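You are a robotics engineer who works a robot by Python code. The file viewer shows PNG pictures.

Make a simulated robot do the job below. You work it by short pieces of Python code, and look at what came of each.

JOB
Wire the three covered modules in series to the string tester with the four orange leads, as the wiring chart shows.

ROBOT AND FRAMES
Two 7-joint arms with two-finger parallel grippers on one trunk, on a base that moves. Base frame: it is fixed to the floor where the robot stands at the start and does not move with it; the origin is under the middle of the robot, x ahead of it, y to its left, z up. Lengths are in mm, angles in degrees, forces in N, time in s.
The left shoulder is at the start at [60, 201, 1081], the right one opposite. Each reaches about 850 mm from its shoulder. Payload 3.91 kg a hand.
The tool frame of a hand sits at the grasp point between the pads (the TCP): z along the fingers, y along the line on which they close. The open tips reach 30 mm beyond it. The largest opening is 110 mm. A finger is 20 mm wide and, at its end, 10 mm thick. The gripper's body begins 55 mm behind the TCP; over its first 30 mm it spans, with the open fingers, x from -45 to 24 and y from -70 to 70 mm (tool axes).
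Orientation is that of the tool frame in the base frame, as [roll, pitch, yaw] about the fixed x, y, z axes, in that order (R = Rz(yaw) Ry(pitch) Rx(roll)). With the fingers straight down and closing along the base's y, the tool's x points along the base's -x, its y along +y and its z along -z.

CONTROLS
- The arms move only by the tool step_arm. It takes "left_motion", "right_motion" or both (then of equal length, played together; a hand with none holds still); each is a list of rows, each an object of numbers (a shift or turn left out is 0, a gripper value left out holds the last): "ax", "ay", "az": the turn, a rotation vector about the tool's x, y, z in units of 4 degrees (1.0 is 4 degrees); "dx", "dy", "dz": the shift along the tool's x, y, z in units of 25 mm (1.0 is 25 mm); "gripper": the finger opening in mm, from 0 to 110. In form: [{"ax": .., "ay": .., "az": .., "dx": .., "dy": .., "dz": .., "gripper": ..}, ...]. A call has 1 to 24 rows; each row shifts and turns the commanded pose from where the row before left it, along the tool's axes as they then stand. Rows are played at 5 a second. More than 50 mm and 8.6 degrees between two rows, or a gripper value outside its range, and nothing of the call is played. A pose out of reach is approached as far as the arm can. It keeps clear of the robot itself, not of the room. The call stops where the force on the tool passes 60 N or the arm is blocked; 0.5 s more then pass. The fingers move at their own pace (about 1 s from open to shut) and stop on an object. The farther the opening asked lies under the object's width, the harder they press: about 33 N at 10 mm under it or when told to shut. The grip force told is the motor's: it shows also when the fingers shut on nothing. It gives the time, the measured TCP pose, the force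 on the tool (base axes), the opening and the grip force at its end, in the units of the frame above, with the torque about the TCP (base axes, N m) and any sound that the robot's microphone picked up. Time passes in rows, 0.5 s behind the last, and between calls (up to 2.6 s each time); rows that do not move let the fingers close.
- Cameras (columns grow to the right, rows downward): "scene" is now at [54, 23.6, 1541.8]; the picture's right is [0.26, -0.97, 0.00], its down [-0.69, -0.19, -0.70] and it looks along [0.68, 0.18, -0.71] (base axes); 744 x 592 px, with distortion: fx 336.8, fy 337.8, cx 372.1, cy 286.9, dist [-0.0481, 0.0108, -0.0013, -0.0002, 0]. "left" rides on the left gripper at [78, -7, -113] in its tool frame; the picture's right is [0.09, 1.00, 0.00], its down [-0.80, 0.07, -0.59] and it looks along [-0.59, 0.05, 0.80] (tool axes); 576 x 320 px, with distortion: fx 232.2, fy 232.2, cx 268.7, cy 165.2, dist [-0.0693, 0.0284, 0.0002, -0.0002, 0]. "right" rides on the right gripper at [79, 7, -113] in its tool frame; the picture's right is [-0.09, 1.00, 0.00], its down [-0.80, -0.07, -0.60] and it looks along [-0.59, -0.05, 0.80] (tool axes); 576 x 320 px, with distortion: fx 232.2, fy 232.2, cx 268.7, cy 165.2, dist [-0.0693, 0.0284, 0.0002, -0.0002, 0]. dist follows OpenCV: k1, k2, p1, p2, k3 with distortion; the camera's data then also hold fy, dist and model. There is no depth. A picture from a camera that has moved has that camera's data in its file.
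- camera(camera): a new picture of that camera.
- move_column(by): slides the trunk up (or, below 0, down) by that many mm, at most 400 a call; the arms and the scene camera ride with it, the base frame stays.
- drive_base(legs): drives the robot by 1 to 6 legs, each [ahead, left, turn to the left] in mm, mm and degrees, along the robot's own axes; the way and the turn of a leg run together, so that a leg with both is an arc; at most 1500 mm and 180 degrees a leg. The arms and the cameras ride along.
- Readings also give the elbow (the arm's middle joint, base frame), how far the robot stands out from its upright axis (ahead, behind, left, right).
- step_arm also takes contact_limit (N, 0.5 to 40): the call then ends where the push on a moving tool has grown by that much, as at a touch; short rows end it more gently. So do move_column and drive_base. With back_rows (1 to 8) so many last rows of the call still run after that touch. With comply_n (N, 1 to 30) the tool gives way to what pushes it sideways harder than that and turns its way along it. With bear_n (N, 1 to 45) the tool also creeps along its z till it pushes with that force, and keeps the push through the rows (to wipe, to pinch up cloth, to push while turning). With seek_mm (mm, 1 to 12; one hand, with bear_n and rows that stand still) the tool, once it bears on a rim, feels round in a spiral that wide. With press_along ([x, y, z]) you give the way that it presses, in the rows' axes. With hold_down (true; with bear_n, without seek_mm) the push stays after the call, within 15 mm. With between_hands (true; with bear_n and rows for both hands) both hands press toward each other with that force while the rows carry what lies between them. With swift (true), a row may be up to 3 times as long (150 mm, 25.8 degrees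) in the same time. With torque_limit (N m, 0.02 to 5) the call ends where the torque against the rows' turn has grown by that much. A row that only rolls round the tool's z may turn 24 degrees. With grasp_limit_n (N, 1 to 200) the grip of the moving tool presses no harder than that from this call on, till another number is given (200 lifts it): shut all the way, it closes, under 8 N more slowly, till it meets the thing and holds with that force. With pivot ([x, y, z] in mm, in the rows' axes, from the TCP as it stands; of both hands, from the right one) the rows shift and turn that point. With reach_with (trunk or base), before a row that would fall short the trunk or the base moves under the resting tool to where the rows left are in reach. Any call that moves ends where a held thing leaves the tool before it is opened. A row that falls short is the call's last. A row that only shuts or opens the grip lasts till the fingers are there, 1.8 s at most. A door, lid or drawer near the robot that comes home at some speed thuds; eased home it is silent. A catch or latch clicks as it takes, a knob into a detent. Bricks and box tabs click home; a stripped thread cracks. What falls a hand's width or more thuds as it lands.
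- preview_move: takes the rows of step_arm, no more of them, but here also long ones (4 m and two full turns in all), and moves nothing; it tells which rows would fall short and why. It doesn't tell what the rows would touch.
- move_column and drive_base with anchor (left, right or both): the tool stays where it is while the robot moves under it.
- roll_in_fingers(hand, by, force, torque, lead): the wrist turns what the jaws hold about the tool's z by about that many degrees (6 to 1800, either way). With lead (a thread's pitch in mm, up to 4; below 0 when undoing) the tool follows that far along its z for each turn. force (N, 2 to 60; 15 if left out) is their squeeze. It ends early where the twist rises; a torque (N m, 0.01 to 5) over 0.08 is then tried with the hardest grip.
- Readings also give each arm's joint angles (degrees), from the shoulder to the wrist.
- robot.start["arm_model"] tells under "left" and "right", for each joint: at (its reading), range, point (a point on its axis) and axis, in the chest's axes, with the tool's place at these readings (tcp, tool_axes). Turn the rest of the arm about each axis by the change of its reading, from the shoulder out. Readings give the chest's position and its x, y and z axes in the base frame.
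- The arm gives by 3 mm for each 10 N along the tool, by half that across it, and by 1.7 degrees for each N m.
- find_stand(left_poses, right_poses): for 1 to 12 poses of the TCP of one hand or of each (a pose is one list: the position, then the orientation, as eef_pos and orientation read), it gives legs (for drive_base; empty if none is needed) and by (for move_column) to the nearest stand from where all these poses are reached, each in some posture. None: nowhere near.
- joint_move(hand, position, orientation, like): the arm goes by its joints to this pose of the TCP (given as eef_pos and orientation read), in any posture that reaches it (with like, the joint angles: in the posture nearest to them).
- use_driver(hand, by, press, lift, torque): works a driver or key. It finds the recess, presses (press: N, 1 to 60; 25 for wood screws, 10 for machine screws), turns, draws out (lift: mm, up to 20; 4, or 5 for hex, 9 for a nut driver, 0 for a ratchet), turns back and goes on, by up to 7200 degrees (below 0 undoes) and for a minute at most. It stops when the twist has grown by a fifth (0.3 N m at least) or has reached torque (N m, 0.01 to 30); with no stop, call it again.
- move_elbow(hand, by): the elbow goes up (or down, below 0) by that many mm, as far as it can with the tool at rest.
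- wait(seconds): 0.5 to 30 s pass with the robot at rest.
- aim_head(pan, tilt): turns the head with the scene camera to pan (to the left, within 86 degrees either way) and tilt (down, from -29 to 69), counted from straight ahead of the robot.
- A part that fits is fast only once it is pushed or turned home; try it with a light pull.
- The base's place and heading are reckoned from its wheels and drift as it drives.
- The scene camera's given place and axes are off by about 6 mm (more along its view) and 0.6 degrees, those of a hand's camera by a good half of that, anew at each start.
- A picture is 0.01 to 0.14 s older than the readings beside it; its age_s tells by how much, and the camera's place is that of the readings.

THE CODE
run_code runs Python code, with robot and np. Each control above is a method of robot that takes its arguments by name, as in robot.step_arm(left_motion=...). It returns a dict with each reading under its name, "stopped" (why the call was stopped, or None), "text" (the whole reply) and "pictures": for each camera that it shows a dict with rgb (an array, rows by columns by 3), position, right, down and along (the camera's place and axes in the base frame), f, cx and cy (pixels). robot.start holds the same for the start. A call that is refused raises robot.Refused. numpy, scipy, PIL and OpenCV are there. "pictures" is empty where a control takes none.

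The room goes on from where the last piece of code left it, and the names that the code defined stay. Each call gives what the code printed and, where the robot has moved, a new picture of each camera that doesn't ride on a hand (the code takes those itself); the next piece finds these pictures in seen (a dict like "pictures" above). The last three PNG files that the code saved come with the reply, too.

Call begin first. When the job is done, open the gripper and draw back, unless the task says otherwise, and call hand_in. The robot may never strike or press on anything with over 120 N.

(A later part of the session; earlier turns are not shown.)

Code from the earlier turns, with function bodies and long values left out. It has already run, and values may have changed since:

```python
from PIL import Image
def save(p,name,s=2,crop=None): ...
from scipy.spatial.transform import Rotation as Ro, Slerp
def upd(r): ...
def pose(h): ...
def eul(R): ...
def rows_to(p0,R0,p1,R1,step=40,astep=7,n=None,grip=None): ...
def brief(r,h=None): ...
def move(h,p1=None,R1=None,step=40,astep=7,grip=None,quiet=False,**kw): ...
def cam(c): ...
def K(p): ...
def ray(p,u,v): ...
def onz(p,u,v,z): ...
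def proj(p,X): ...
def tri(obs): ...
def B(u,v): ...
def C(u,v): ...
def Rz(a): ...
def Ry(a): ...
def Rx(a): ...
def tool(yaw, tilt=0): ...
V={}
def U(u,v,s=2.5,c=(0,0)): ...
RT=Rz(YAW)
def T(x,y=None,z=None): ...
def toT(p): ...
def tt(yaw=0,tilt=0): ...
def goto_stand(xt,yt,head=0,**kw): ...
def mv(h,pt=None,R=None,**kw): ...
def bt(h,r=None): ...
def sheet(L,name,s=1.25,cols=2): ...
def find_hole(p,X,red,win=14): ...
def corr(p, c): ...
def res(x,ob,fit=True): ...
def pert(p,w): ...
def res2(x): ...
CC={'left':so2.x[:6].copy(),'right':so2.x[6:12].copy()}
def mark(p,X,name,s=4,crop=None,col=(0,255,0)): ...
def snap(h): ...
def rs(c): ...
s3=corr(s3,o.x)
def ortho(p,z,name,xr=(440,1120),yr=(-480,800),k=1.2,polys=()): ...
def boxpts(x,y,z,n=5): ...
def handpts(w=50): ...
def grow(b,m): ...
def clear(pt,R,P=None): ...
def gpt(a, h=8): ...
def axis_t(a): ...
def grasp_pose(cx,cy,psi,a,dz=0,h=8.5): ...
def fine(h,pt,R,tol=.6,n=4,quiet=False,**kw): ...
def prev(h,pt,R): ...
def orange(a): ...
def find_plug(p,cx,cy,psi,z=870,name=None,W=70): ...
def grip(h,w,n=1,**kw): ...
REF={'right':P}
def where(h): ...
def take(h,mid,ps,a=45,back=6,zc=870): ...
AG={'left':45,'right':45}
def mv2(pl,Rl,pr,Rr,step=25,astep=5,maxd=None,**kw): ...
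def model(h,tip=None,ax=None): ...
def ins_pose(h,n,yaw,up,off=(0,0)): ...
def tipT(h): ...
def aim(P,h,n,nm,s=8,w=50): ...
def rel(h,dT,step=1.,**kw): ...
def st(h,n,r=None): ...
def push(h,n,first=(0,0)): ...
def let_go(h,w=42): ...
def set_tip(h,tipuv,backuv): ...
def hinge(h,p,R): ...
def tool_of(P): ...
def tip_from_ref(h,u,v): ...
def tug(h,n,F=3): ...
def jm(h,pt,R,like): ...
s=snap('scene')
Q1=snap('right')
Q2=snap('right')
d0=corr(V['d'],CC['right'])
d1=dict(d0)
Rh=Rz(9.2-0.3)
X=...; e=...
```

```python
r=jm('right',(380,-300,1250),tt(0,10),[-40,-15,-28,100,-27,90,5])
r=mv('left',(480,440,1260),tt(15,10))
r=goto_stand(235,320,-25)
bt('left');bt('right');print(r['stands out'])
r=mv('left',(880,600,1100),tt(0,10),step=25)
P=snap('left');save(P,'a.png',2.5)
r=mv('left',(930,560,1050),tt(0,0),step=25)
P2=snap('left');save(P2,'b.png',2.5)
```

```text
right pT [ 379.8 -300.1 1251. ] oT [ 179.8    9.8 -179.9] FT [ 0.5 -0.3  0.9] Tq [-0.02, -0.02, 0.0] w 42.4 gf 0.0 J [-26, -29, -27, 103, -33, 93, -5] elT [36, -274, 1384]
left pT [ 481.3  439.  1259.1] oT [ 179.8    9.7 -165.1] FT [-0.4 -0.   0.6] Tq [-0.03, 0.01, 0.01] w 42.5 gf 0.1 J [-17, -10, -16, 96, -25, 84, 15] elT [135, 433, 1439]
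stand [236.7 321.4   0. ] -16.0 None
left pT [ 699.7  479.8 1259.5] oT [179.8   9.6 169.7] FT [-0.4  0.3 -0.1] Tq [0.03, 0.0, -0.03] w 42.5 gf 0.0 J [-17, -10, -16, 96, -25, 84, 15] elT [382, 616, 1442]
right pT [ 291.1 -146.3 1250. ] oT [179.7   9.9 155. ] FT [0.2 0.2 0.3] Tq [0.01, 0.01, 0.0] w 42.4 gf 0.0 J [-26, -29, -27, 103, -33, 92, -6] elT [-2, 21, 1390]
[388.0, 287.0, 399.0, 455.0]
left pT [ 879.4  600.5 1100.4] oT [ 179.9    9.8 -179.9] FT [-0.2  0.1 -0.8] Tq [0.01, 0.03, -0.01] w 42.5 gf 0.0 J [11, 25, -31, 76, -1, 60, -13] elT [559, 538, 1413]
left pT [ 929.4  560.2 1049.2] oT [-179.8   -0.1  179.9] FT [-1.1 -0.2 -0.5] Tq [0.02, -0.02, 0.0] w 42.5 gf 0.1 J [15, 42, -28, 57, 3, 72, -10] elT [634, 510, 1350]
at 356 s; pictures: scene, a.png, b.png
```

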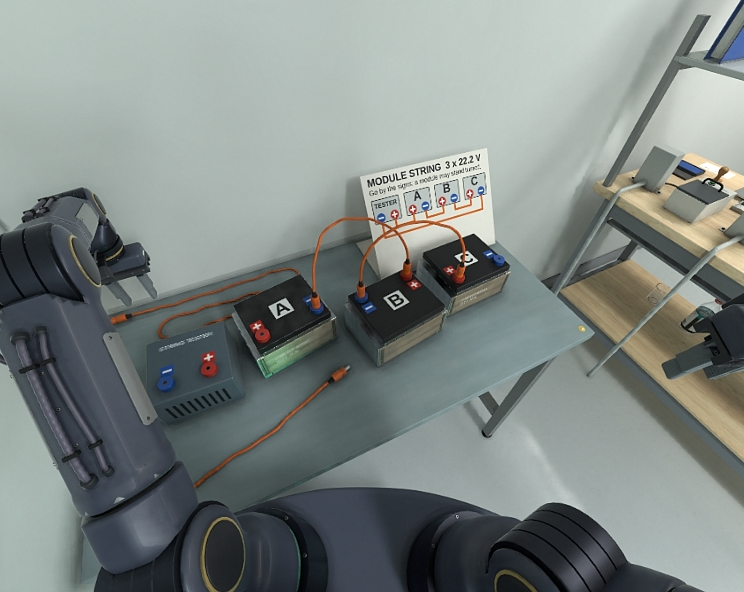

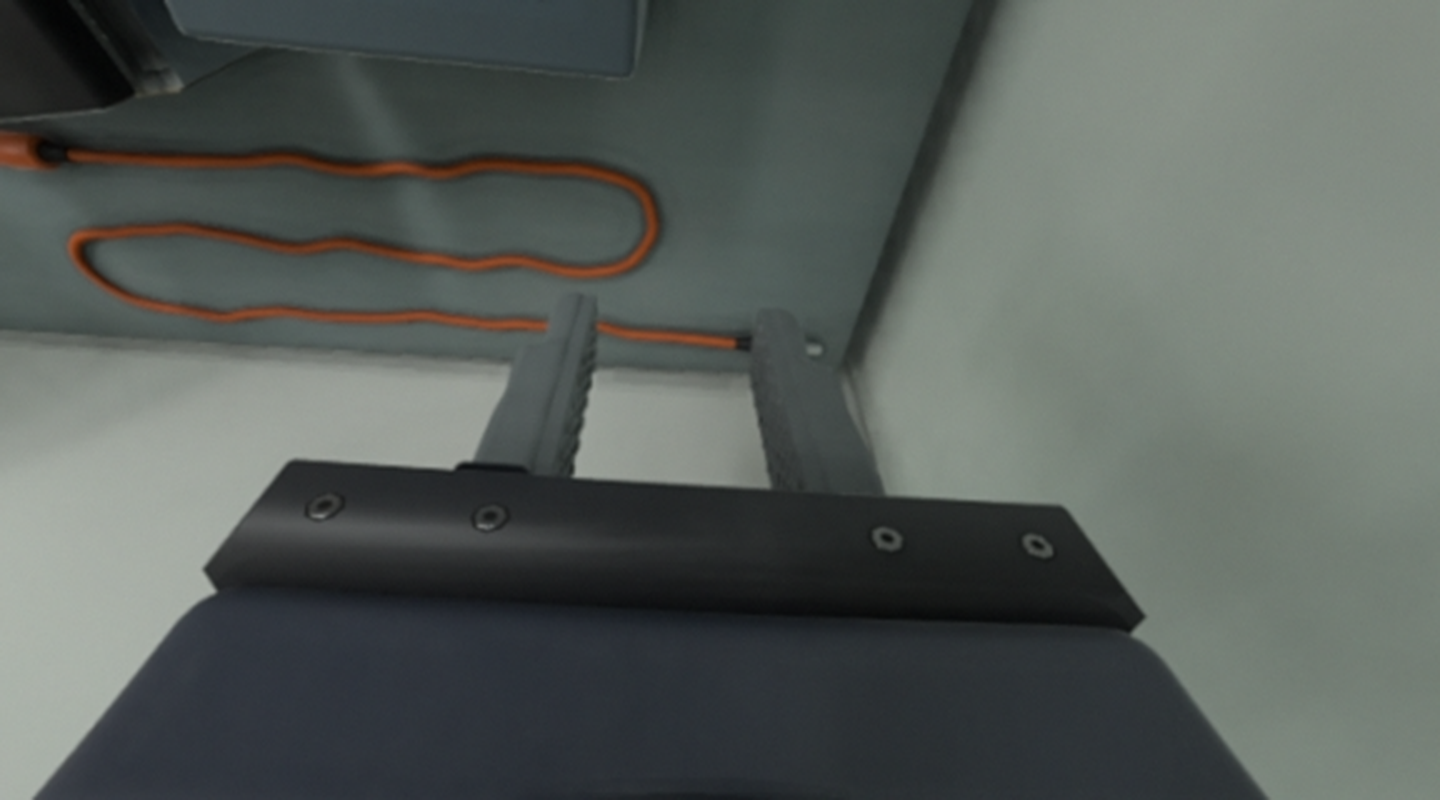

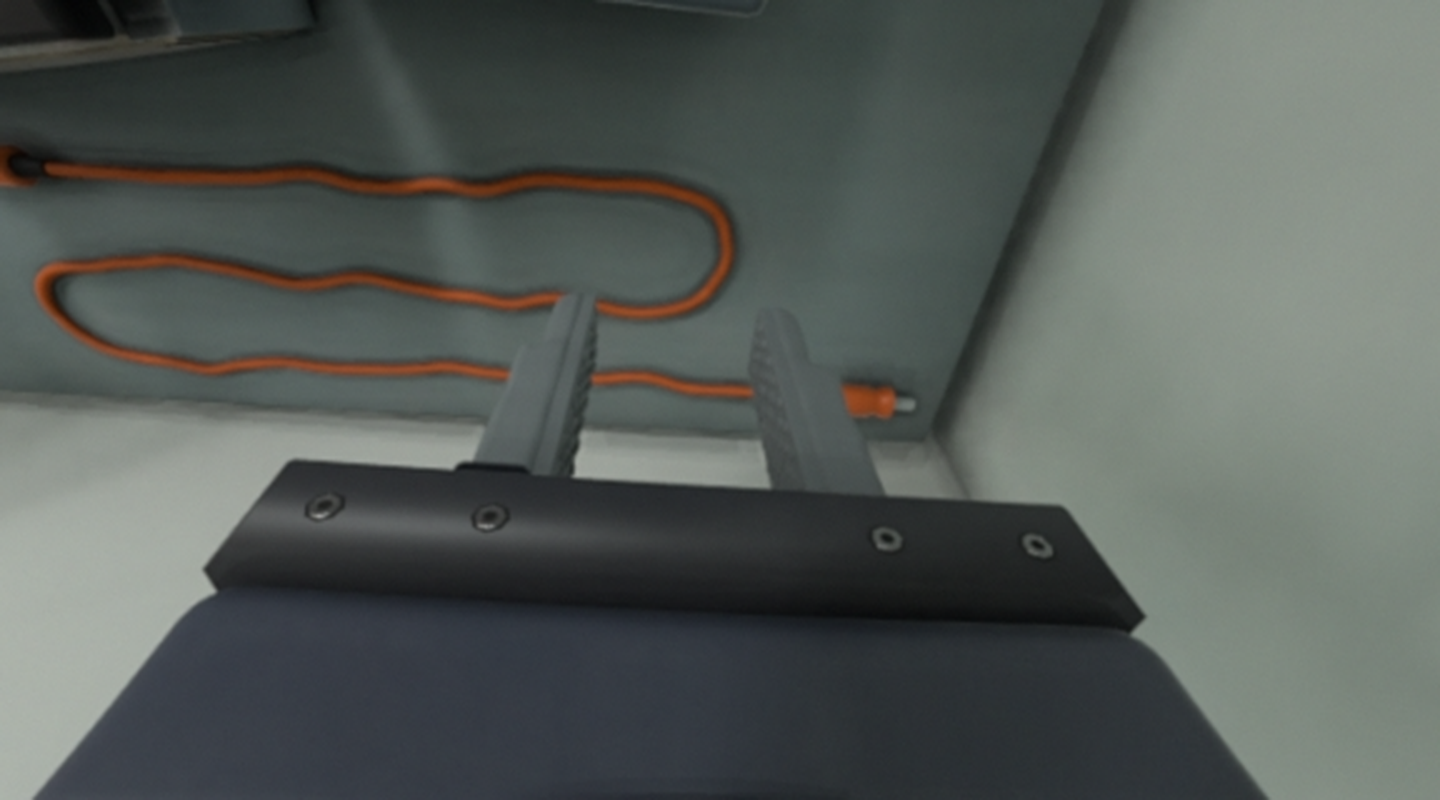

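```python
a1=ortho(P,863,None,xr=(840,1140),yr=(150,800),k=2.3);a2=ortho(P2,863,None,xr=(840,1140),yr=(150,800),k=2.3)
Image.fromarray(np.vstack([a1,a2])).save('a.png')
print('tab corner',toT(onz(P2,*U(924,439),860)),toT(onz(P,*U(838,371),860)))
print('tester corner',toT(onz(P,*U(633,77),959)),toT(onz(P2,*U(765,13),959)))
# vertical wall corner: rays from two places
s=snap('scene')
def vray(p,u,v):
    o,d=ray(p,u,v);return toT(o)[:2],toT(d)[:2]/np.linalg.norm(d[:2])
L=[vray(P2,*U(968,495)),vray(P,*U(872,440)),vray(s3,120,122)]
A=sum(np.eye(2)-np.outer(d,d) for o,d in L);b=sum((np.eye(2)-np.outer(d,d))@o for o,d in L);print('wall corner',np.linalg.solve(A,b),L)
for uv in ((440,423),(600,433),(100,398)): print(toT(onz(P2,*U(*uv),860)))
```

```text
tab corner [1081.6  743.7  860. ] [1078.2  743.5  860. ]
tester corner [852.6 580.6 959. ] [851.6 581.3 959. ]
wall corner [1079.4  758.2] [(array([849.3, 554.8]), array([0.8, 0.6])), (array([783.2, 593.7]), array([0.9, 0.5])), (array([188.5,  97.3]), array([0.8, 0.6]))]
[1095.6  417.   860. ]
[1094.9  524.2  860. ]
[1094.   187.7  860. ]
at 356 s; pictures: a.png
```

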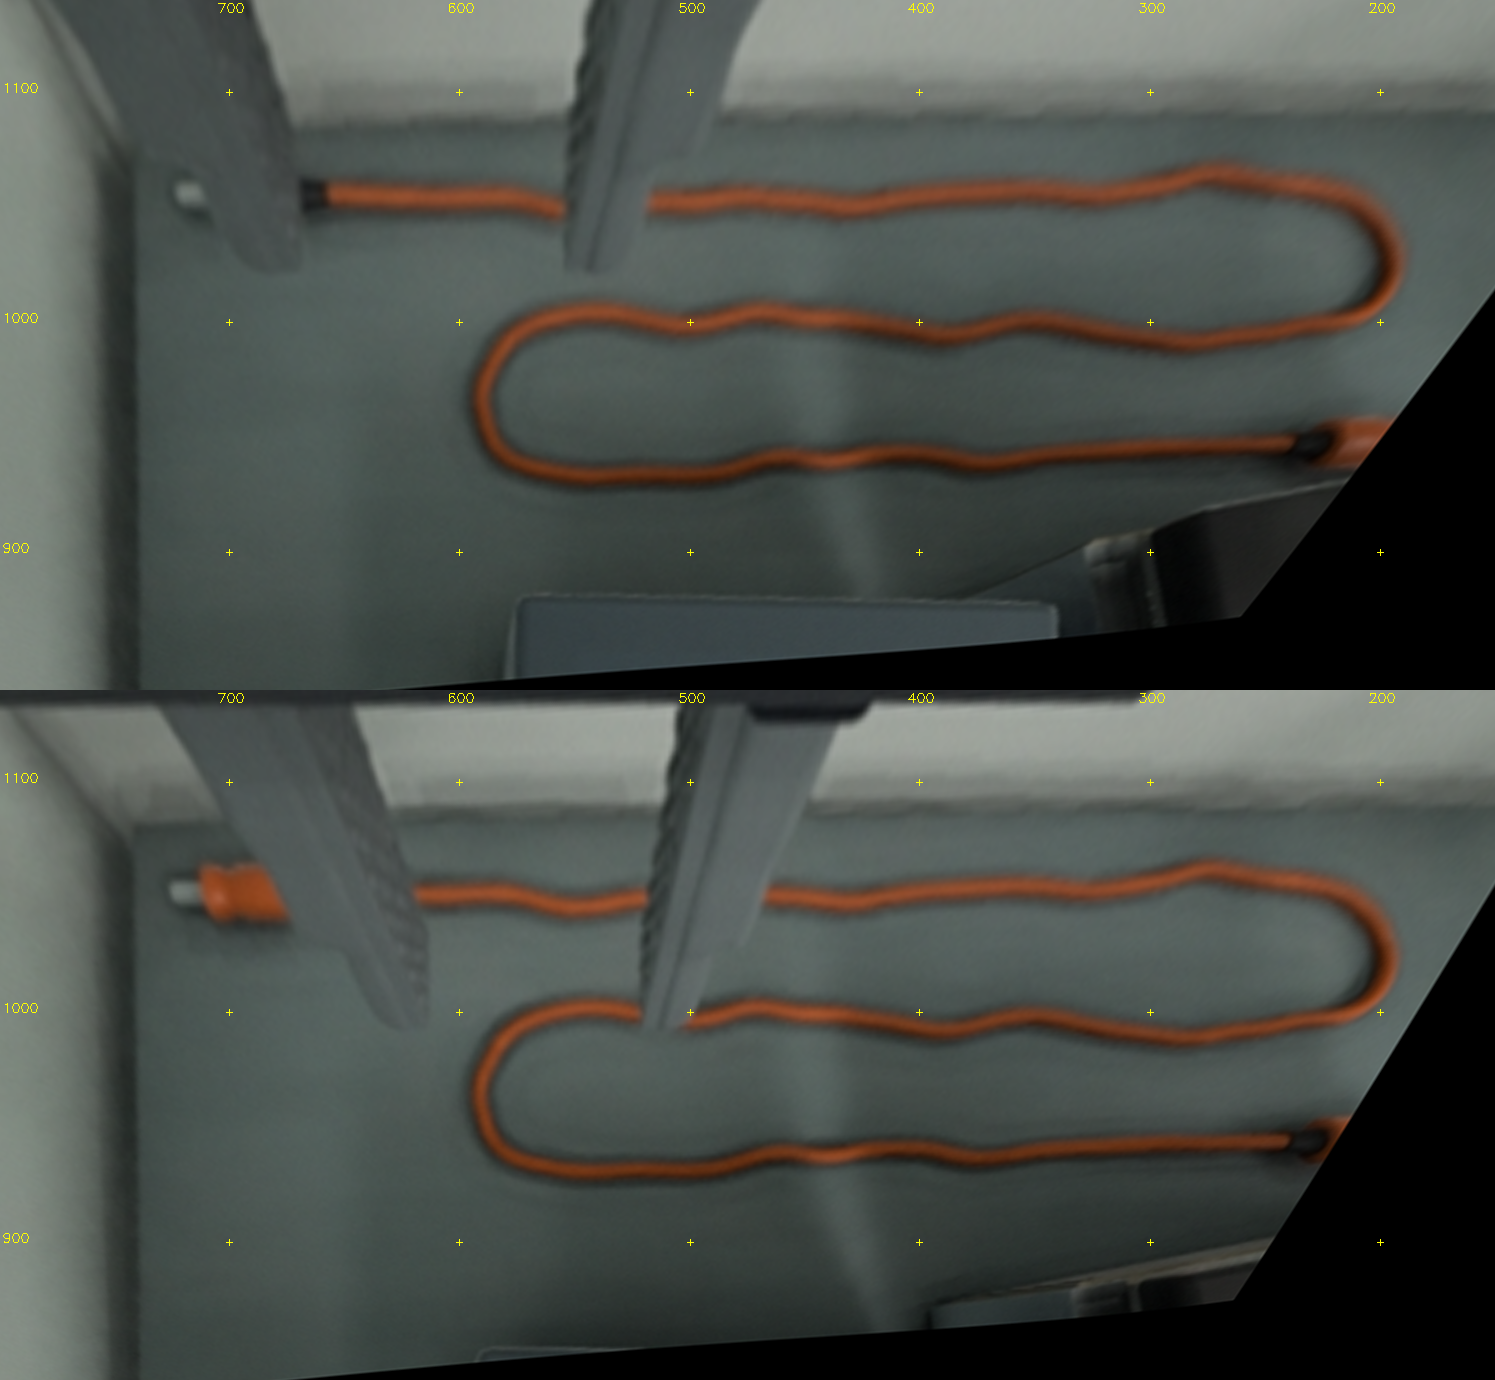

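```python
XW=1088;YW=756
R=tt(0,35)
def rake_pose(x,y,z,R): return np.array([x,y,z])-RT.T@R@np.array([10,0,30.])
pt=rake_pose(1064,650,861,R);print(pt,clear(pt,R),clear(pt-[80,0,0],R))
r=mv('left',(960,640,1020),R,step=20,grip=4)
prev('left',pt,R)
r=mv('left',pt+[-15,0,45],R,step=15,contact_limit=5)
r=mv('left',pt+[0,0,22],R,step=5,contact_limit=4);fine('left',pt+[0,0,22],R,tol=1,n=2,contact_limit=4)
P=snap('left');mark(P,[T(1064,650,861),T(1064,650,883)],'a.png',2.5);ortho(P,866,'b.png',xr=(960,1120),yr=(540,780),k=5);
```

```text
[1055.   650.   891.3] {'T': 54, 'tab': 50, 'back': 21, 'wall': 36} {'T': 30, 'tab': 50, 'wall': 36}
left pT [ 959.7  638.7 1022.3] oT [179.9  35.4 179.7] FT [ 0.   0.3 -0.3] Tq [0.02, -0.01, 0.04] w 3.2 gf 0.1 J [31, 32, -15, 81, 14, 21, -32] elT [594, 584, 1373]
every row is in reach
left pT [1041.2  650.7  934.6] oT [ 179.8   35.  -179.8] FT [-0.2  0.2 -0.6] Tq [0.03, 0.01, -0.04] w 3.2 gf 0.0 J [36, 53, -13, 56, 15, 25, -31] elT [668, 581, 1271]
left pT [1054.8  650.   913.7] oT [179.9  34.9 179.8] FT [ 0.5  0.1 -0.7] Tq [-0.04, 0.01, -0.01] w 3.2 gf 0.1 J [37, 58, -13, 50, 15, 26, -31] elT [678, 580, 1248]
left pT [1054.6  649.7  913.6] oT [180.   35.  179.8] FT [1.  0.3 0.4] Tq [-0.0, 0.03, 0.02] w 3.2 gf 0.1 J [37, 58, -13, 51, 15, 26, -31] elT [678, 581, 1247]
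at 365 s; pictures: scene, a.png, b.png
```

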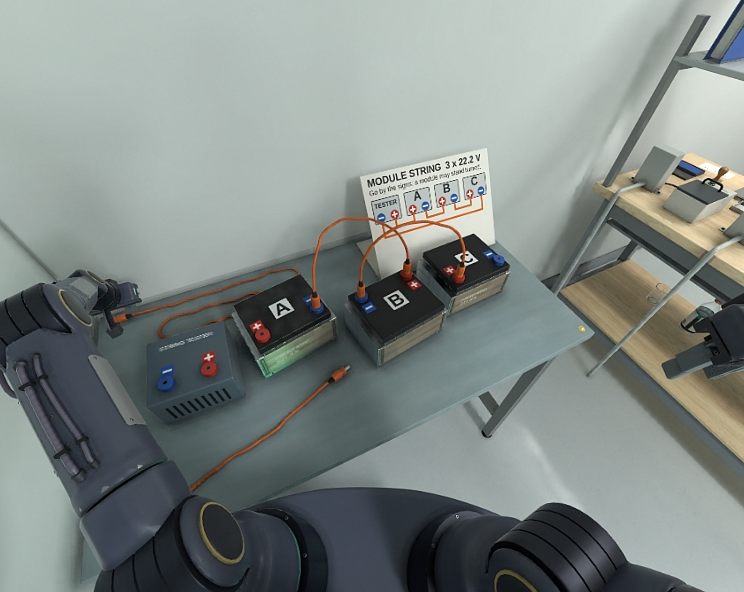

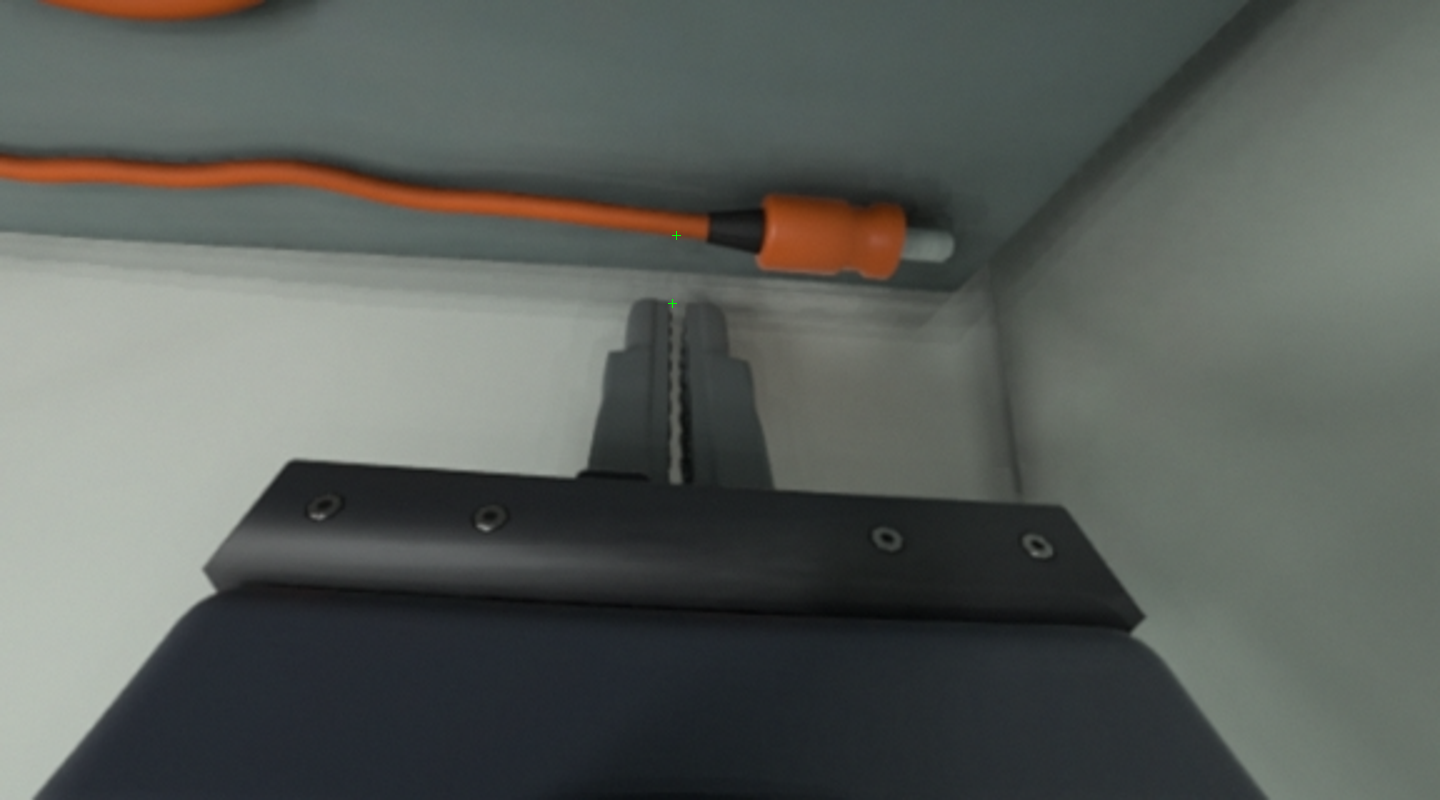

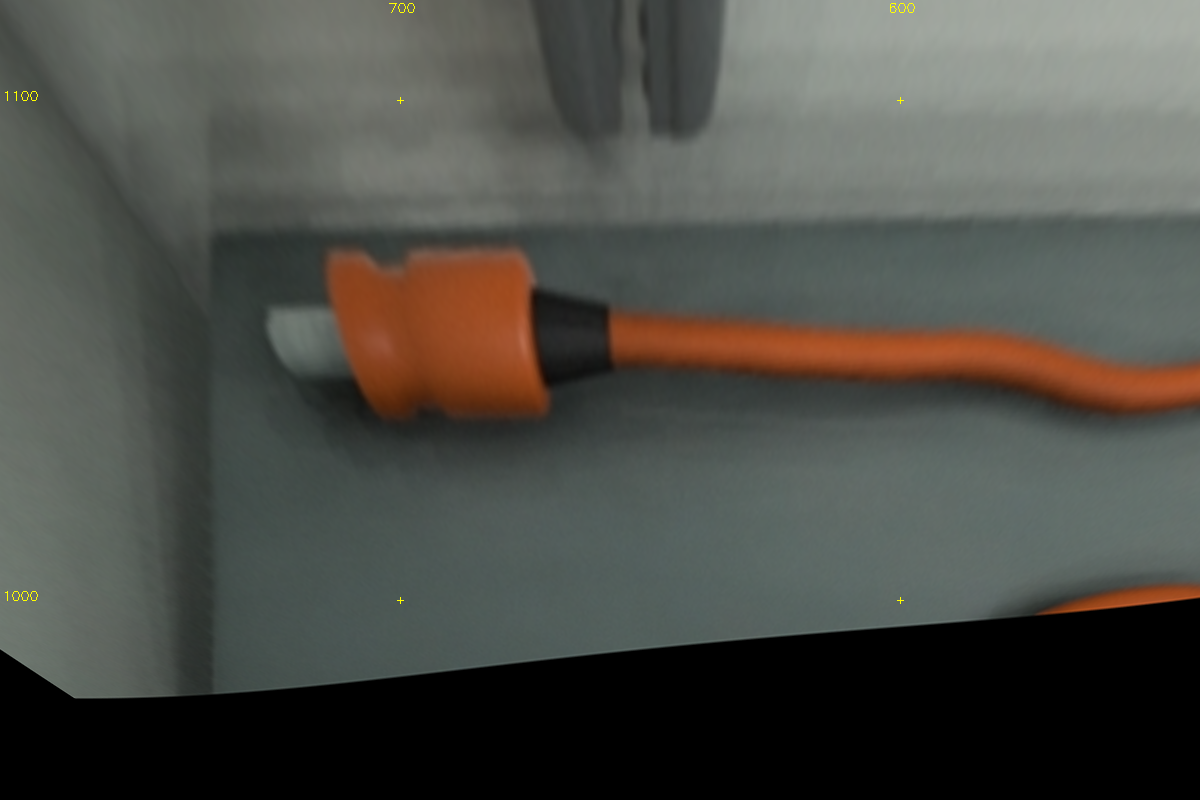

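```python
r=rel('left',(0,3,-14),step=2,contact_limit=3);bt('left')
r=rel('left',(0,0,-11),step=1,contact_limit=3);bt('left')
print('corner',toT(pose('left')[0]+pose('left')[1]@[10,0,30]))
r=rel('left',(0,0,1.5),step=1.5)
r=rel('left',(-40,0,0),step=4,contact_limit=6);bt('left')
Pa=snap('left')
r=rel('left',(-45,0,0),step=4,contact_limit=6);bt('left')
Pb=snap('left')
r=rel('left',(12,0,3),step=4,contact_limit=6)
r=rel('left',(0,0,70),step=12,contact_limit=6);bt('left')
r=mv('left',(940,600,1030),tt(0,0),step=20,grip=44)
P=snap('left');sheet([Pa,Pb],'a.png',1.5);ortho(P,866,'b.png',xr=(860,1120),yr=(350,780),k=3);
```

```text
left pT [1053.4  653.3  899.5] oT [179.9  35.  179.8] FT [-0.6 -0.9 -0.6] Tq [-0.01, 0.0, -0.03] w 3.2 gf 0.1 J [38, 59, -12, 50, 16, 25, -32] elT [681, 585, 1235]
left pT [1054.6  652.8  890.5] oT [179.8  35.  179.8] FT [0.4 0.2 1.4] Tq [0.04, -0.03, -0.02] w 3.2 gf 0.1 J [38, 60, -11, 49, 16, 24, -32] elT [680, 582, 1231]
corner [1063.6  652.9  860.2]
left pT [1015.6  653.6  891. ] oT [179.8  35.  179.7] FT [0.4 0.1 1.2] Tq [0.01, -0.01, 0.03] w 3.2 gf 0.3 J [40, 54, -8, 63, 16, 17, -36] elT [666, 599, 1261]
left pT [968.3 653.7 891. ] oT [179.8  35.  179.8] FT [ 0.2 -0.6 -0.2] Tq [0.01, -0.02, 0.04] w 3.2 gf 0.1 J [44, 48, -3, 76, 16, 9, -40] elT [642, 621, 1289]
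left pT [980.7 654.  965.1] oT [179.9  34.9 179.7] FT [0.4 0.7 0.7] Tq [-0.02, 0.02, -0.01] w 3.2 gf 0.0 J [37, 41, -11, 75, 17, 19, -37] elT [625, 598, 1328]
left pT [ 939.4  599.6 1030.5] oT [-179.8   -0.2 -180. ] FT [-0.8  0.1 -0.6] Tq [-0.02, 0.0, 0.0] w 43.6 gf 0.2 J [20, 46, -28, 52, 5, 73, -15] elT [651, 526, 1328]
at 381 s; pictures: scene, a.png, b.png
```

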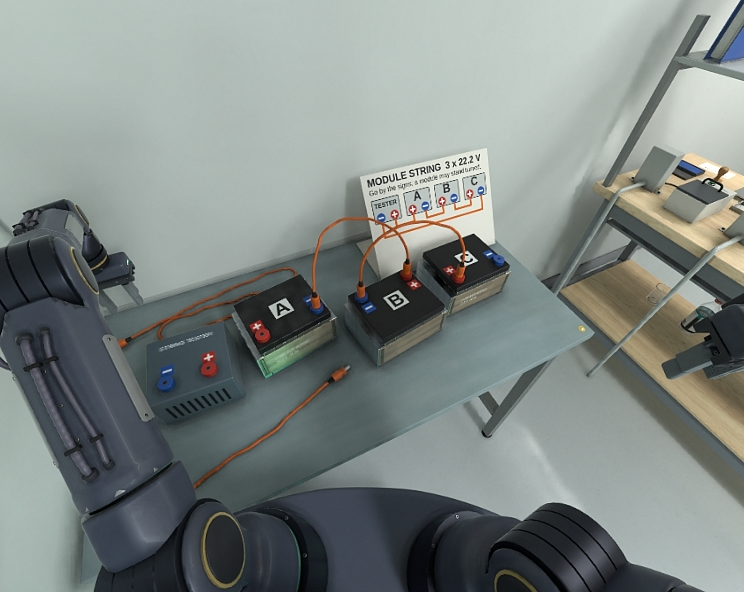

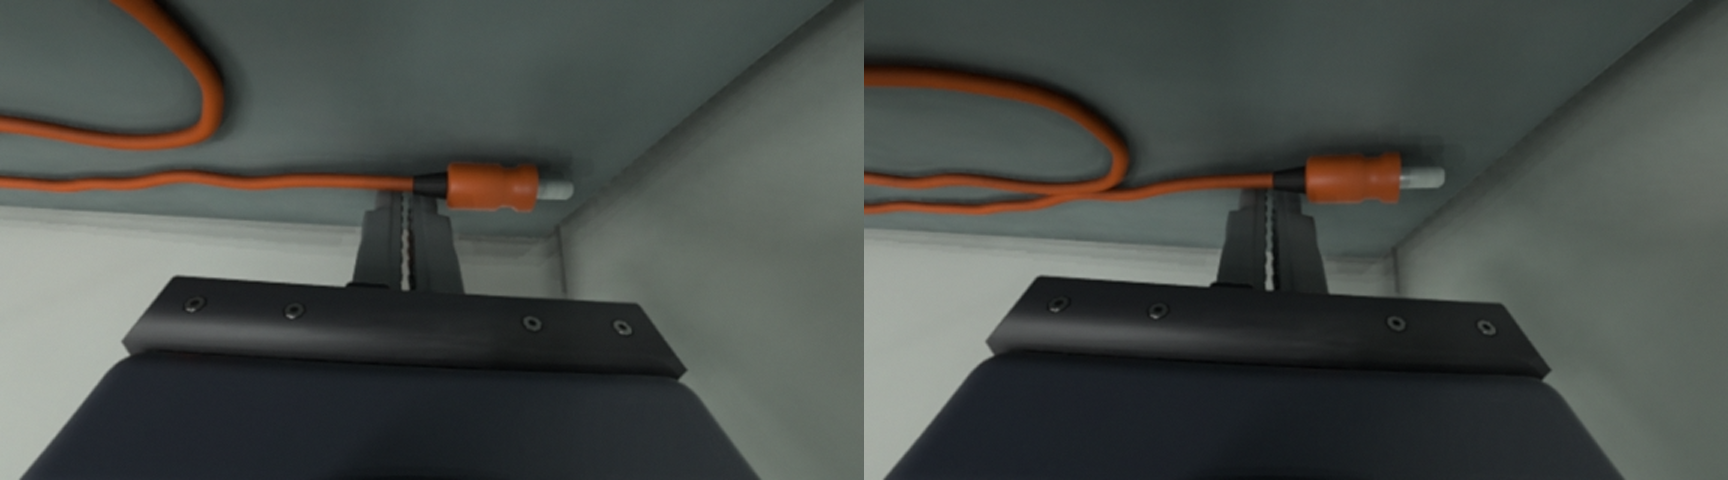

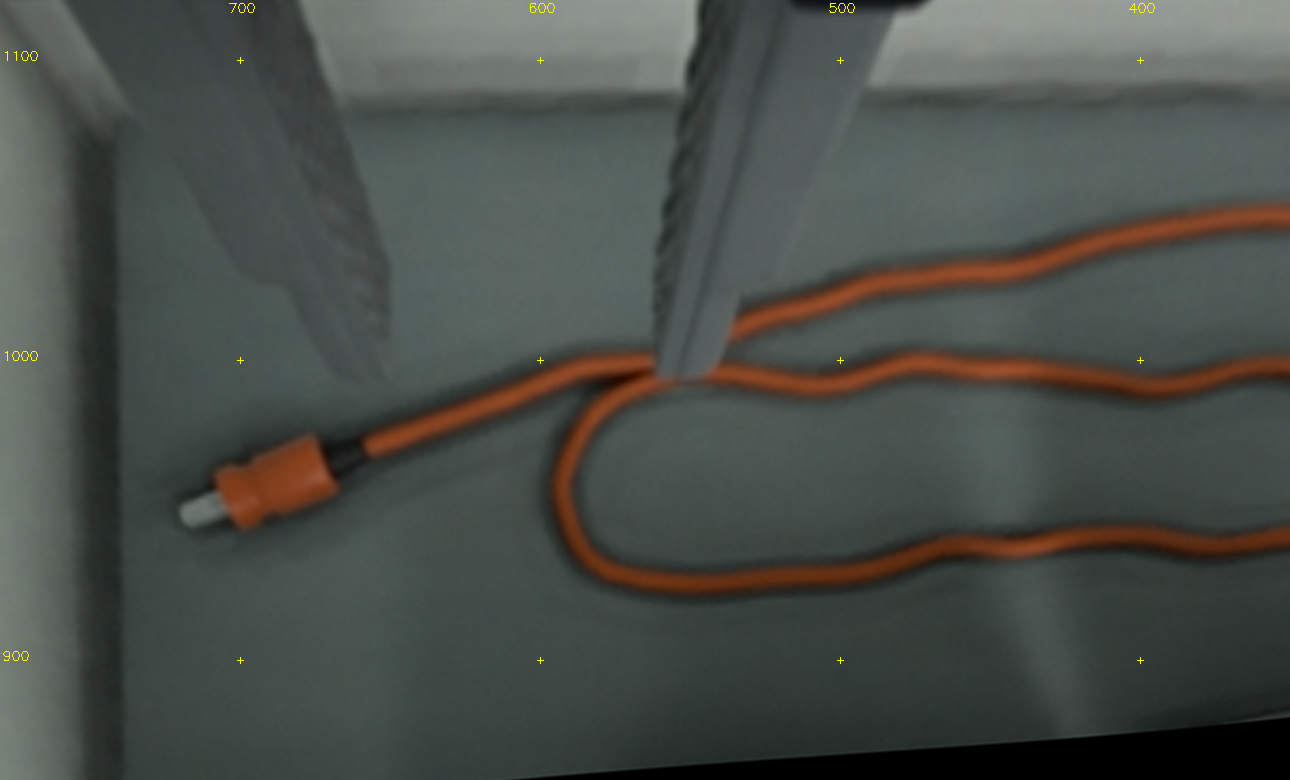

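```python
mid,d,ps=find_plug(P,958,688,110)
for a in (45,40,35,30): print(a,clear(*grasp_pose(*(mid-8*d),ps,a)),clear(*grasp_pose(*(mid-8*d),ps,a,60)))
AG['left']=35;g=mid-9*d;pt,R=grasp_pose(*g,ps,35,60)
prev('left',pt,R);prev('left',pt-[0,0,60],R)
```

```text
plug mid [957.6 686.9] psi 109.4 len 35.3 wid 20.3
45 {'tab': 36, 'back': 9} {'back': 9}
40 {'tab': 44, 'back': 15} {'back': 15}
35 {'tab': 51, 'back': 19, 'wall': 47} {'back': 19, 'wall': 47}
30 {'tab': 57, 'back': 22, 'wall': 34} {'back': 22, 'wall': 34}
every row is in reach
every row is in reach
at 381 s; pictures: scene
```

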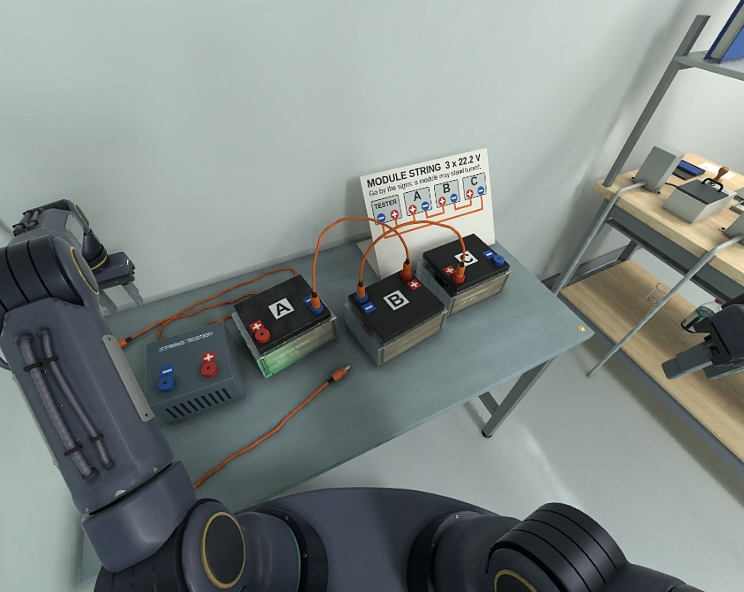

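```python
def pathclear(h,pt,R,n=8):
    p0,R0=where(h);sl=Slerp([0,1],Ro.from_matrix([R0,R]));m={}
    for t in np.linspace(0,1,n):
        for k,v in clear(p0+(np.array(pt)-p0)*t,sl(t).as_matrix()).items(): m[k]=min(m.get(k,99),v)
    return m
pt,R=grasp_pose(*g,101,35,60)
w=(930,590,1010);print(pathclear('left',w,R))
r=mv('left',w,R,step=20,astep=5)
print(pathclear('left',pt,R))
r=mv('left',pt,R,step=15,contact_limit=6);fine('left',pt,R,tol=1,n=2)
P=snap('left');mid,d,ps=find_plug(P,*mid,ps,name='b.png');mark(P,[T(*g,870)],'c.png',2.5);
```

```text
{'back': 46}
left pT [ 929.9  589.8 1008.5] oT [-179.9  -35.1  100.8] FT [ 0.4 -0.4  0.5] Tq [-0.0, -0.02, 0.0] w 43.6 gf 0.1 J [9, 54, -30, 55, -30, 75, -69] elT [670, 462, 1307]
{'back': 34, 'T': 56, 'wall': 52}
left pT [963.  670.5 952.9] oT [180.  -34.9 101.3] FT [-0.1 -0.7  0. ] Tq [-0.02, 0.01, 0.01] w 43.6 gf 0.0 J [22, 64, -28, 39, -28, 73, -77] elT [699, 503, 1237]
left pT [960.6 670.5 949.7] oT [179.9 -35.  101.3] FT [0.1 0.1 0.3] Tq [0.0, 0.01, -0.01] w 43.6 gf 0.0 J [22, 64, -28, 40, -28, 72, -76] elT [698, 505, 1238]
plug mid [958.7 685.2] psi 110.6 len 34.6 wid 17.8
at 392 s; pictures: scene, b.png, c.png
```

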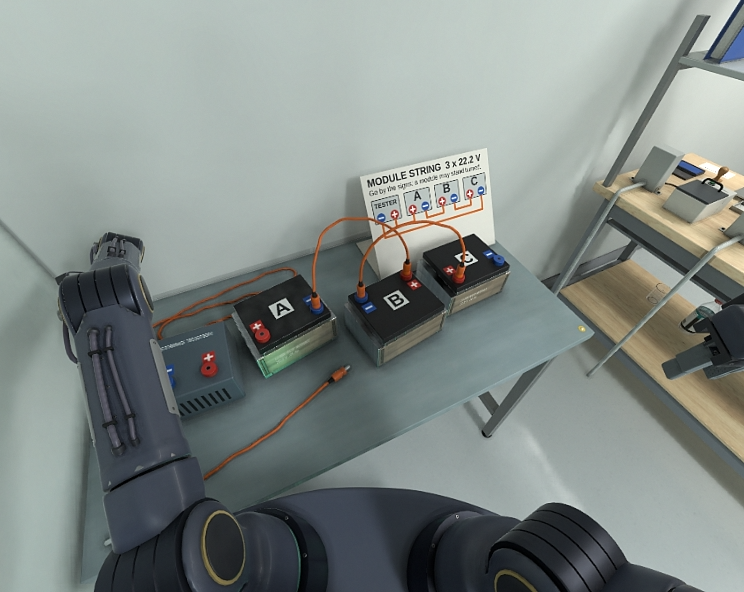

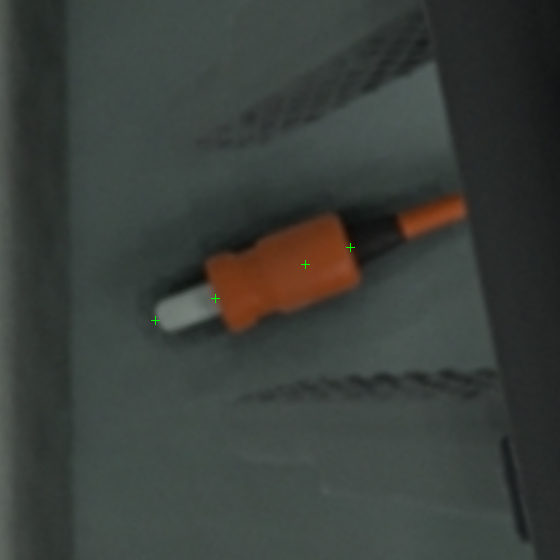

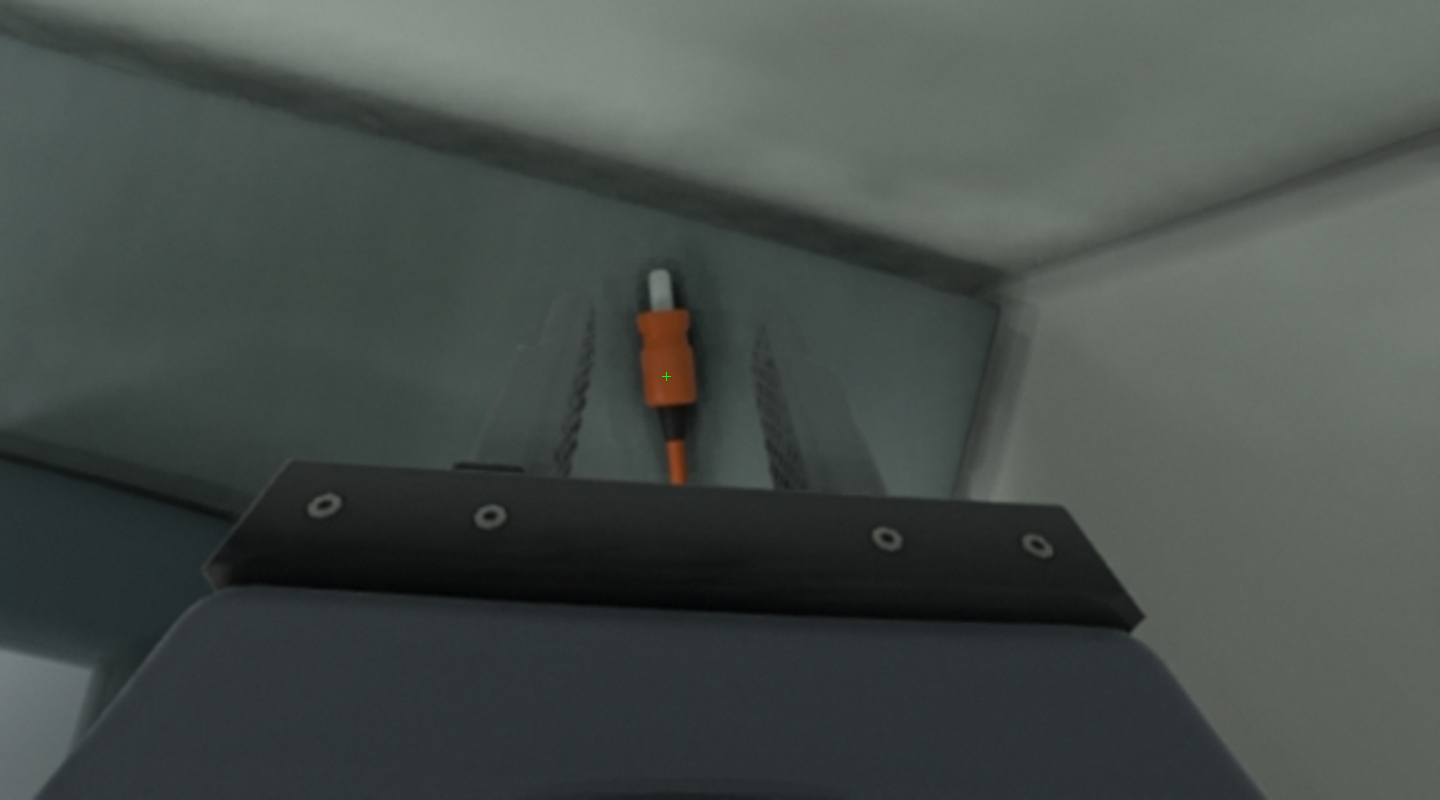

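```python
def take2(h,g,ps,a,zc=870):
    pt,R=grasp_pose(*g,ps,a,14+zc-870);print('clear',clear(*grasp_pose(*g,ps,a)))
    r=mv(h,pt,R,step=15,contact_limit=6)
    if r['stopped']: return None
    pt,R=grasp_pose(*g,ps,a,4+zc-870);fine(h,pt,R,quiet=True,tol=1,n=3)
    r=mv(h,pt-[0,0,9],step=1,contact_limit=3)
    r=upd(robot.wait(seconds=.5))
    cz=(pose(h)[0]+pose(h)[1]@[-10,0,30])[2];print('corner z %.1f'%cz)
    if cz>zc-10+2.5: print('stopped high');return None
    r=move(h,pose(h)[0]+[0,0,.8],quiet=True)
    grip(h,0);r=upd(robot.wait(seconds=.5));bt(h)
    P=snap(h);save(P,'a.png',6,(180,70,360,220));REF[h]=P
    return P
P=take2('left',mid-9*d,104,35)
if P is not None:
    r=mv('left',(950,665,990),step=15,contact_limit=6)
```

```text
clear {'tab': 51, 'back': 27, 'wall': 52}
left pT [964.2 669.4 906.2] oT [-179.8  -35.   103.8] FT [-0.1  0.6  0.1] Tq [-0.01, 0.03, 0.02] w 43.6 gf 0.0 J [25, 70, -28, 34, -27, 74, -74] elT [706, 505, 1195]
left pT [964.2 666.9 890.7] oT [-179.9  -35.   103.7] FT [-0.4  0.1 -0.1] Tq [-0.0, -0.02, 0.03] w 43.6 gf 0.0 J [26, 72, -28, 33, -27, 73, -73] elT [710, 504, 1184]
STOPPED stopped in row 11 (left hand): the force on the tool changed by as much as was asked; the commanded pose now lies on the row's line, as far along as the tool got
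corner z 860.5
left pT [964.6 667.2 891.3] oT [-180.   -35.   103.7] FT [1.4 0.2 0.3] Tq [-0.01, 0.0, 0.01] w 17.1 gf 33.0 J [26, 72, -27, 33, -27, 73, -73] elT [710, 504, 1184]
left pT [964.5 667.2 891.3] oT [179.9 -35.  103.7] FT [ 0.4 -0.4 -0.1] Tq [-0.02, -0.01, -0.01] w 17.1 gf 33.2 J [26, 72, -27, 33, -27, 73, -73] elT [711, 502, 1188]
left pT [949.2 664.2 989. ] oT [179.9 -35.  103.7] FT [ 1.  -0.4 -0.2] Tq [0.04, 0.0, -0.01] w 17.1 gf 33.0 J [20, 59, -28, 43, -28, 76, -75] elT [688, 501, 1264]
at 406 s; pictures: scene, a.png
```

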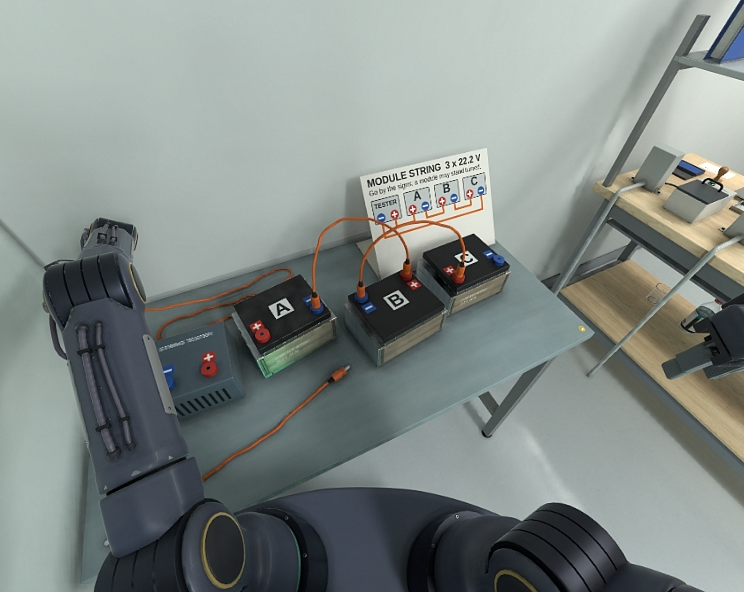

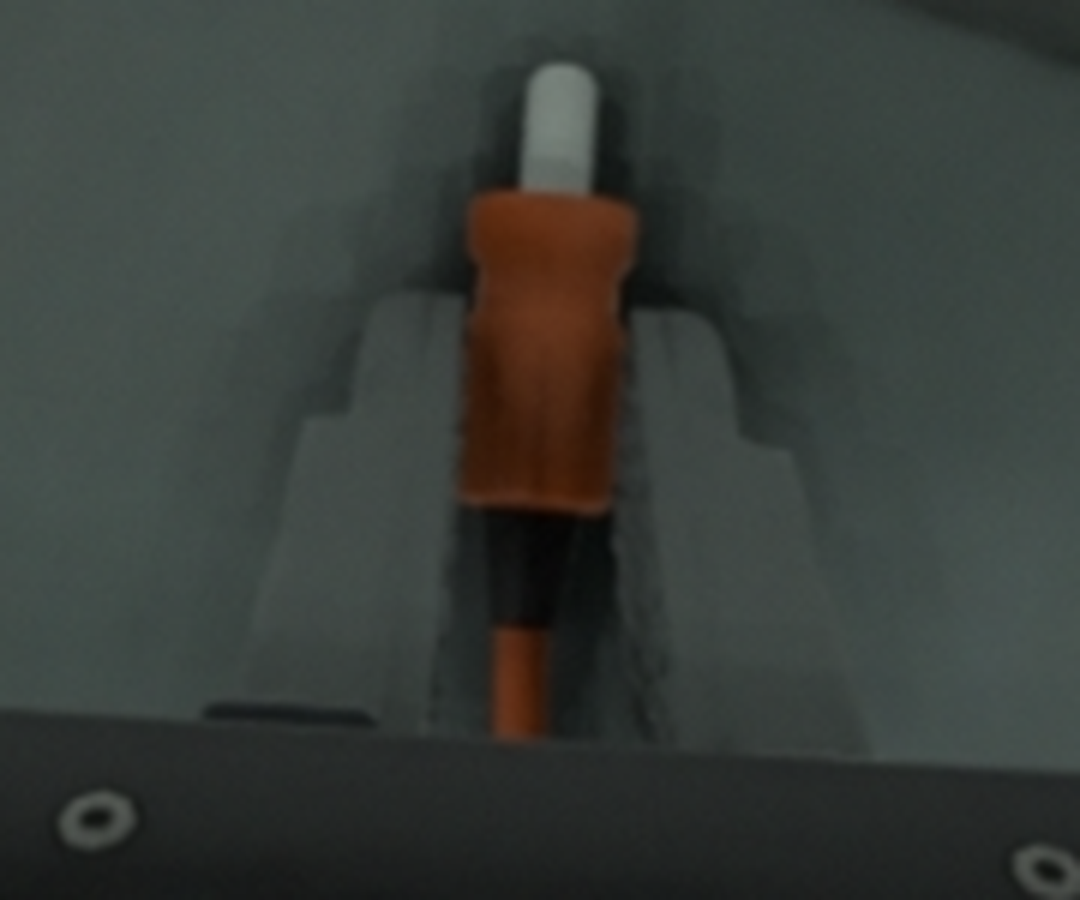

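```python
set_tip('left',(563,62),(535,510))
for g_,psi in (((600,660),180),((590,660),180),((585,665),165),((580,670),150),((590,640),195),((585,620),210),((585,580),225),((590,540),240)):
    print(g_,psi,clear(*grasp_pose(*g_,psi,35)))
```

```text
left tip [31.4  1.  48.1] back [-11.1   1.4  18.5] len 51.7 ang 34.9
(600, 660) 180 {'T': 5, 'tab': 51, 'wall': 26}
(590, 660) 180 {'T': 5, 'tab': 51, 'wall': 26}
(585, 665) 165 {'T': 6, 'tab': 51, 'wall': 28}
(580, 670) 150 {'T': 2, 'tab': 51, 'wall': 35}
(590, 640) 195 {'T': 10, 'tab': 51, 'wall': 15}
(585, 620) 210 {'T': 14, 'tab': 51, 'wall': 4}
(585, 580) 225 {'T': 3, 'tab': 51, 'wall': 14}
(590, 540) 240 {'T': -2, 'tab': 51, 'wall': 31}
at 406 s; pictures: none, as the robot has not moved
```

```python
for a in (20,15): print(a,clear(*grasp_pose(612,660,180,a)))
w=(880,645,1040);R=tt(-35,-25);print(pathclear('left',w,R))
r=mv('left',w,R,step=15,astep=4,contact_limit=6)
w=(770,655,1030);R=tt(0,-20);print(pathclear('left',w,R))
r=mv('left',w,R,step=15,astep=4,contact_limit=6)
w=(640,660,1000);print(pathclear('left',w,R))
r=mv('left',w,R,step=15,astep=4,contact_limit=6)
P=snap('left');save(P,'a.png',2.5)
```

```text
20 {'T': 6, 'wall': 26}
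15 {'T': 13, 'wall': 26}
{'back': 42, 'wall': 52}
left pT [ 881.6  644.1 1040.9] oT [-179.9  -25.1  145.3] FT [-0.8  0.1 -0.3] Tq [0.02, -0.01, -0.03] w 17.1 gf 32.6 J [21, 49, -28, 48, -13, 91, -46] elT [658, 522, 1312]
{'wall': 31}
left pT [ 769.6  657.  1030.2] oT [-179.6  -19.9  179.7] FT [-1.4 -0.3  0. ] Tq [0.0, 0.0, -0.06] w 17.1 gf 33.2 J [21, 32, -33, 79, -4, 77, -21] elT [593, 546, 1384]
{'wall': 26}
left pT [639.3 658.5 999.1] oT [-179.9  -19.8 -180. ] FT [ 0.2 -0.   0.3] Tq [-0.02, 0.06, -0.01] w 17.1 gf 32.7 J [19, 18, -38, 108, -12, 60, -21] elT [525, 564, 1424]
at 422 s; pictures: scene, a.png
```

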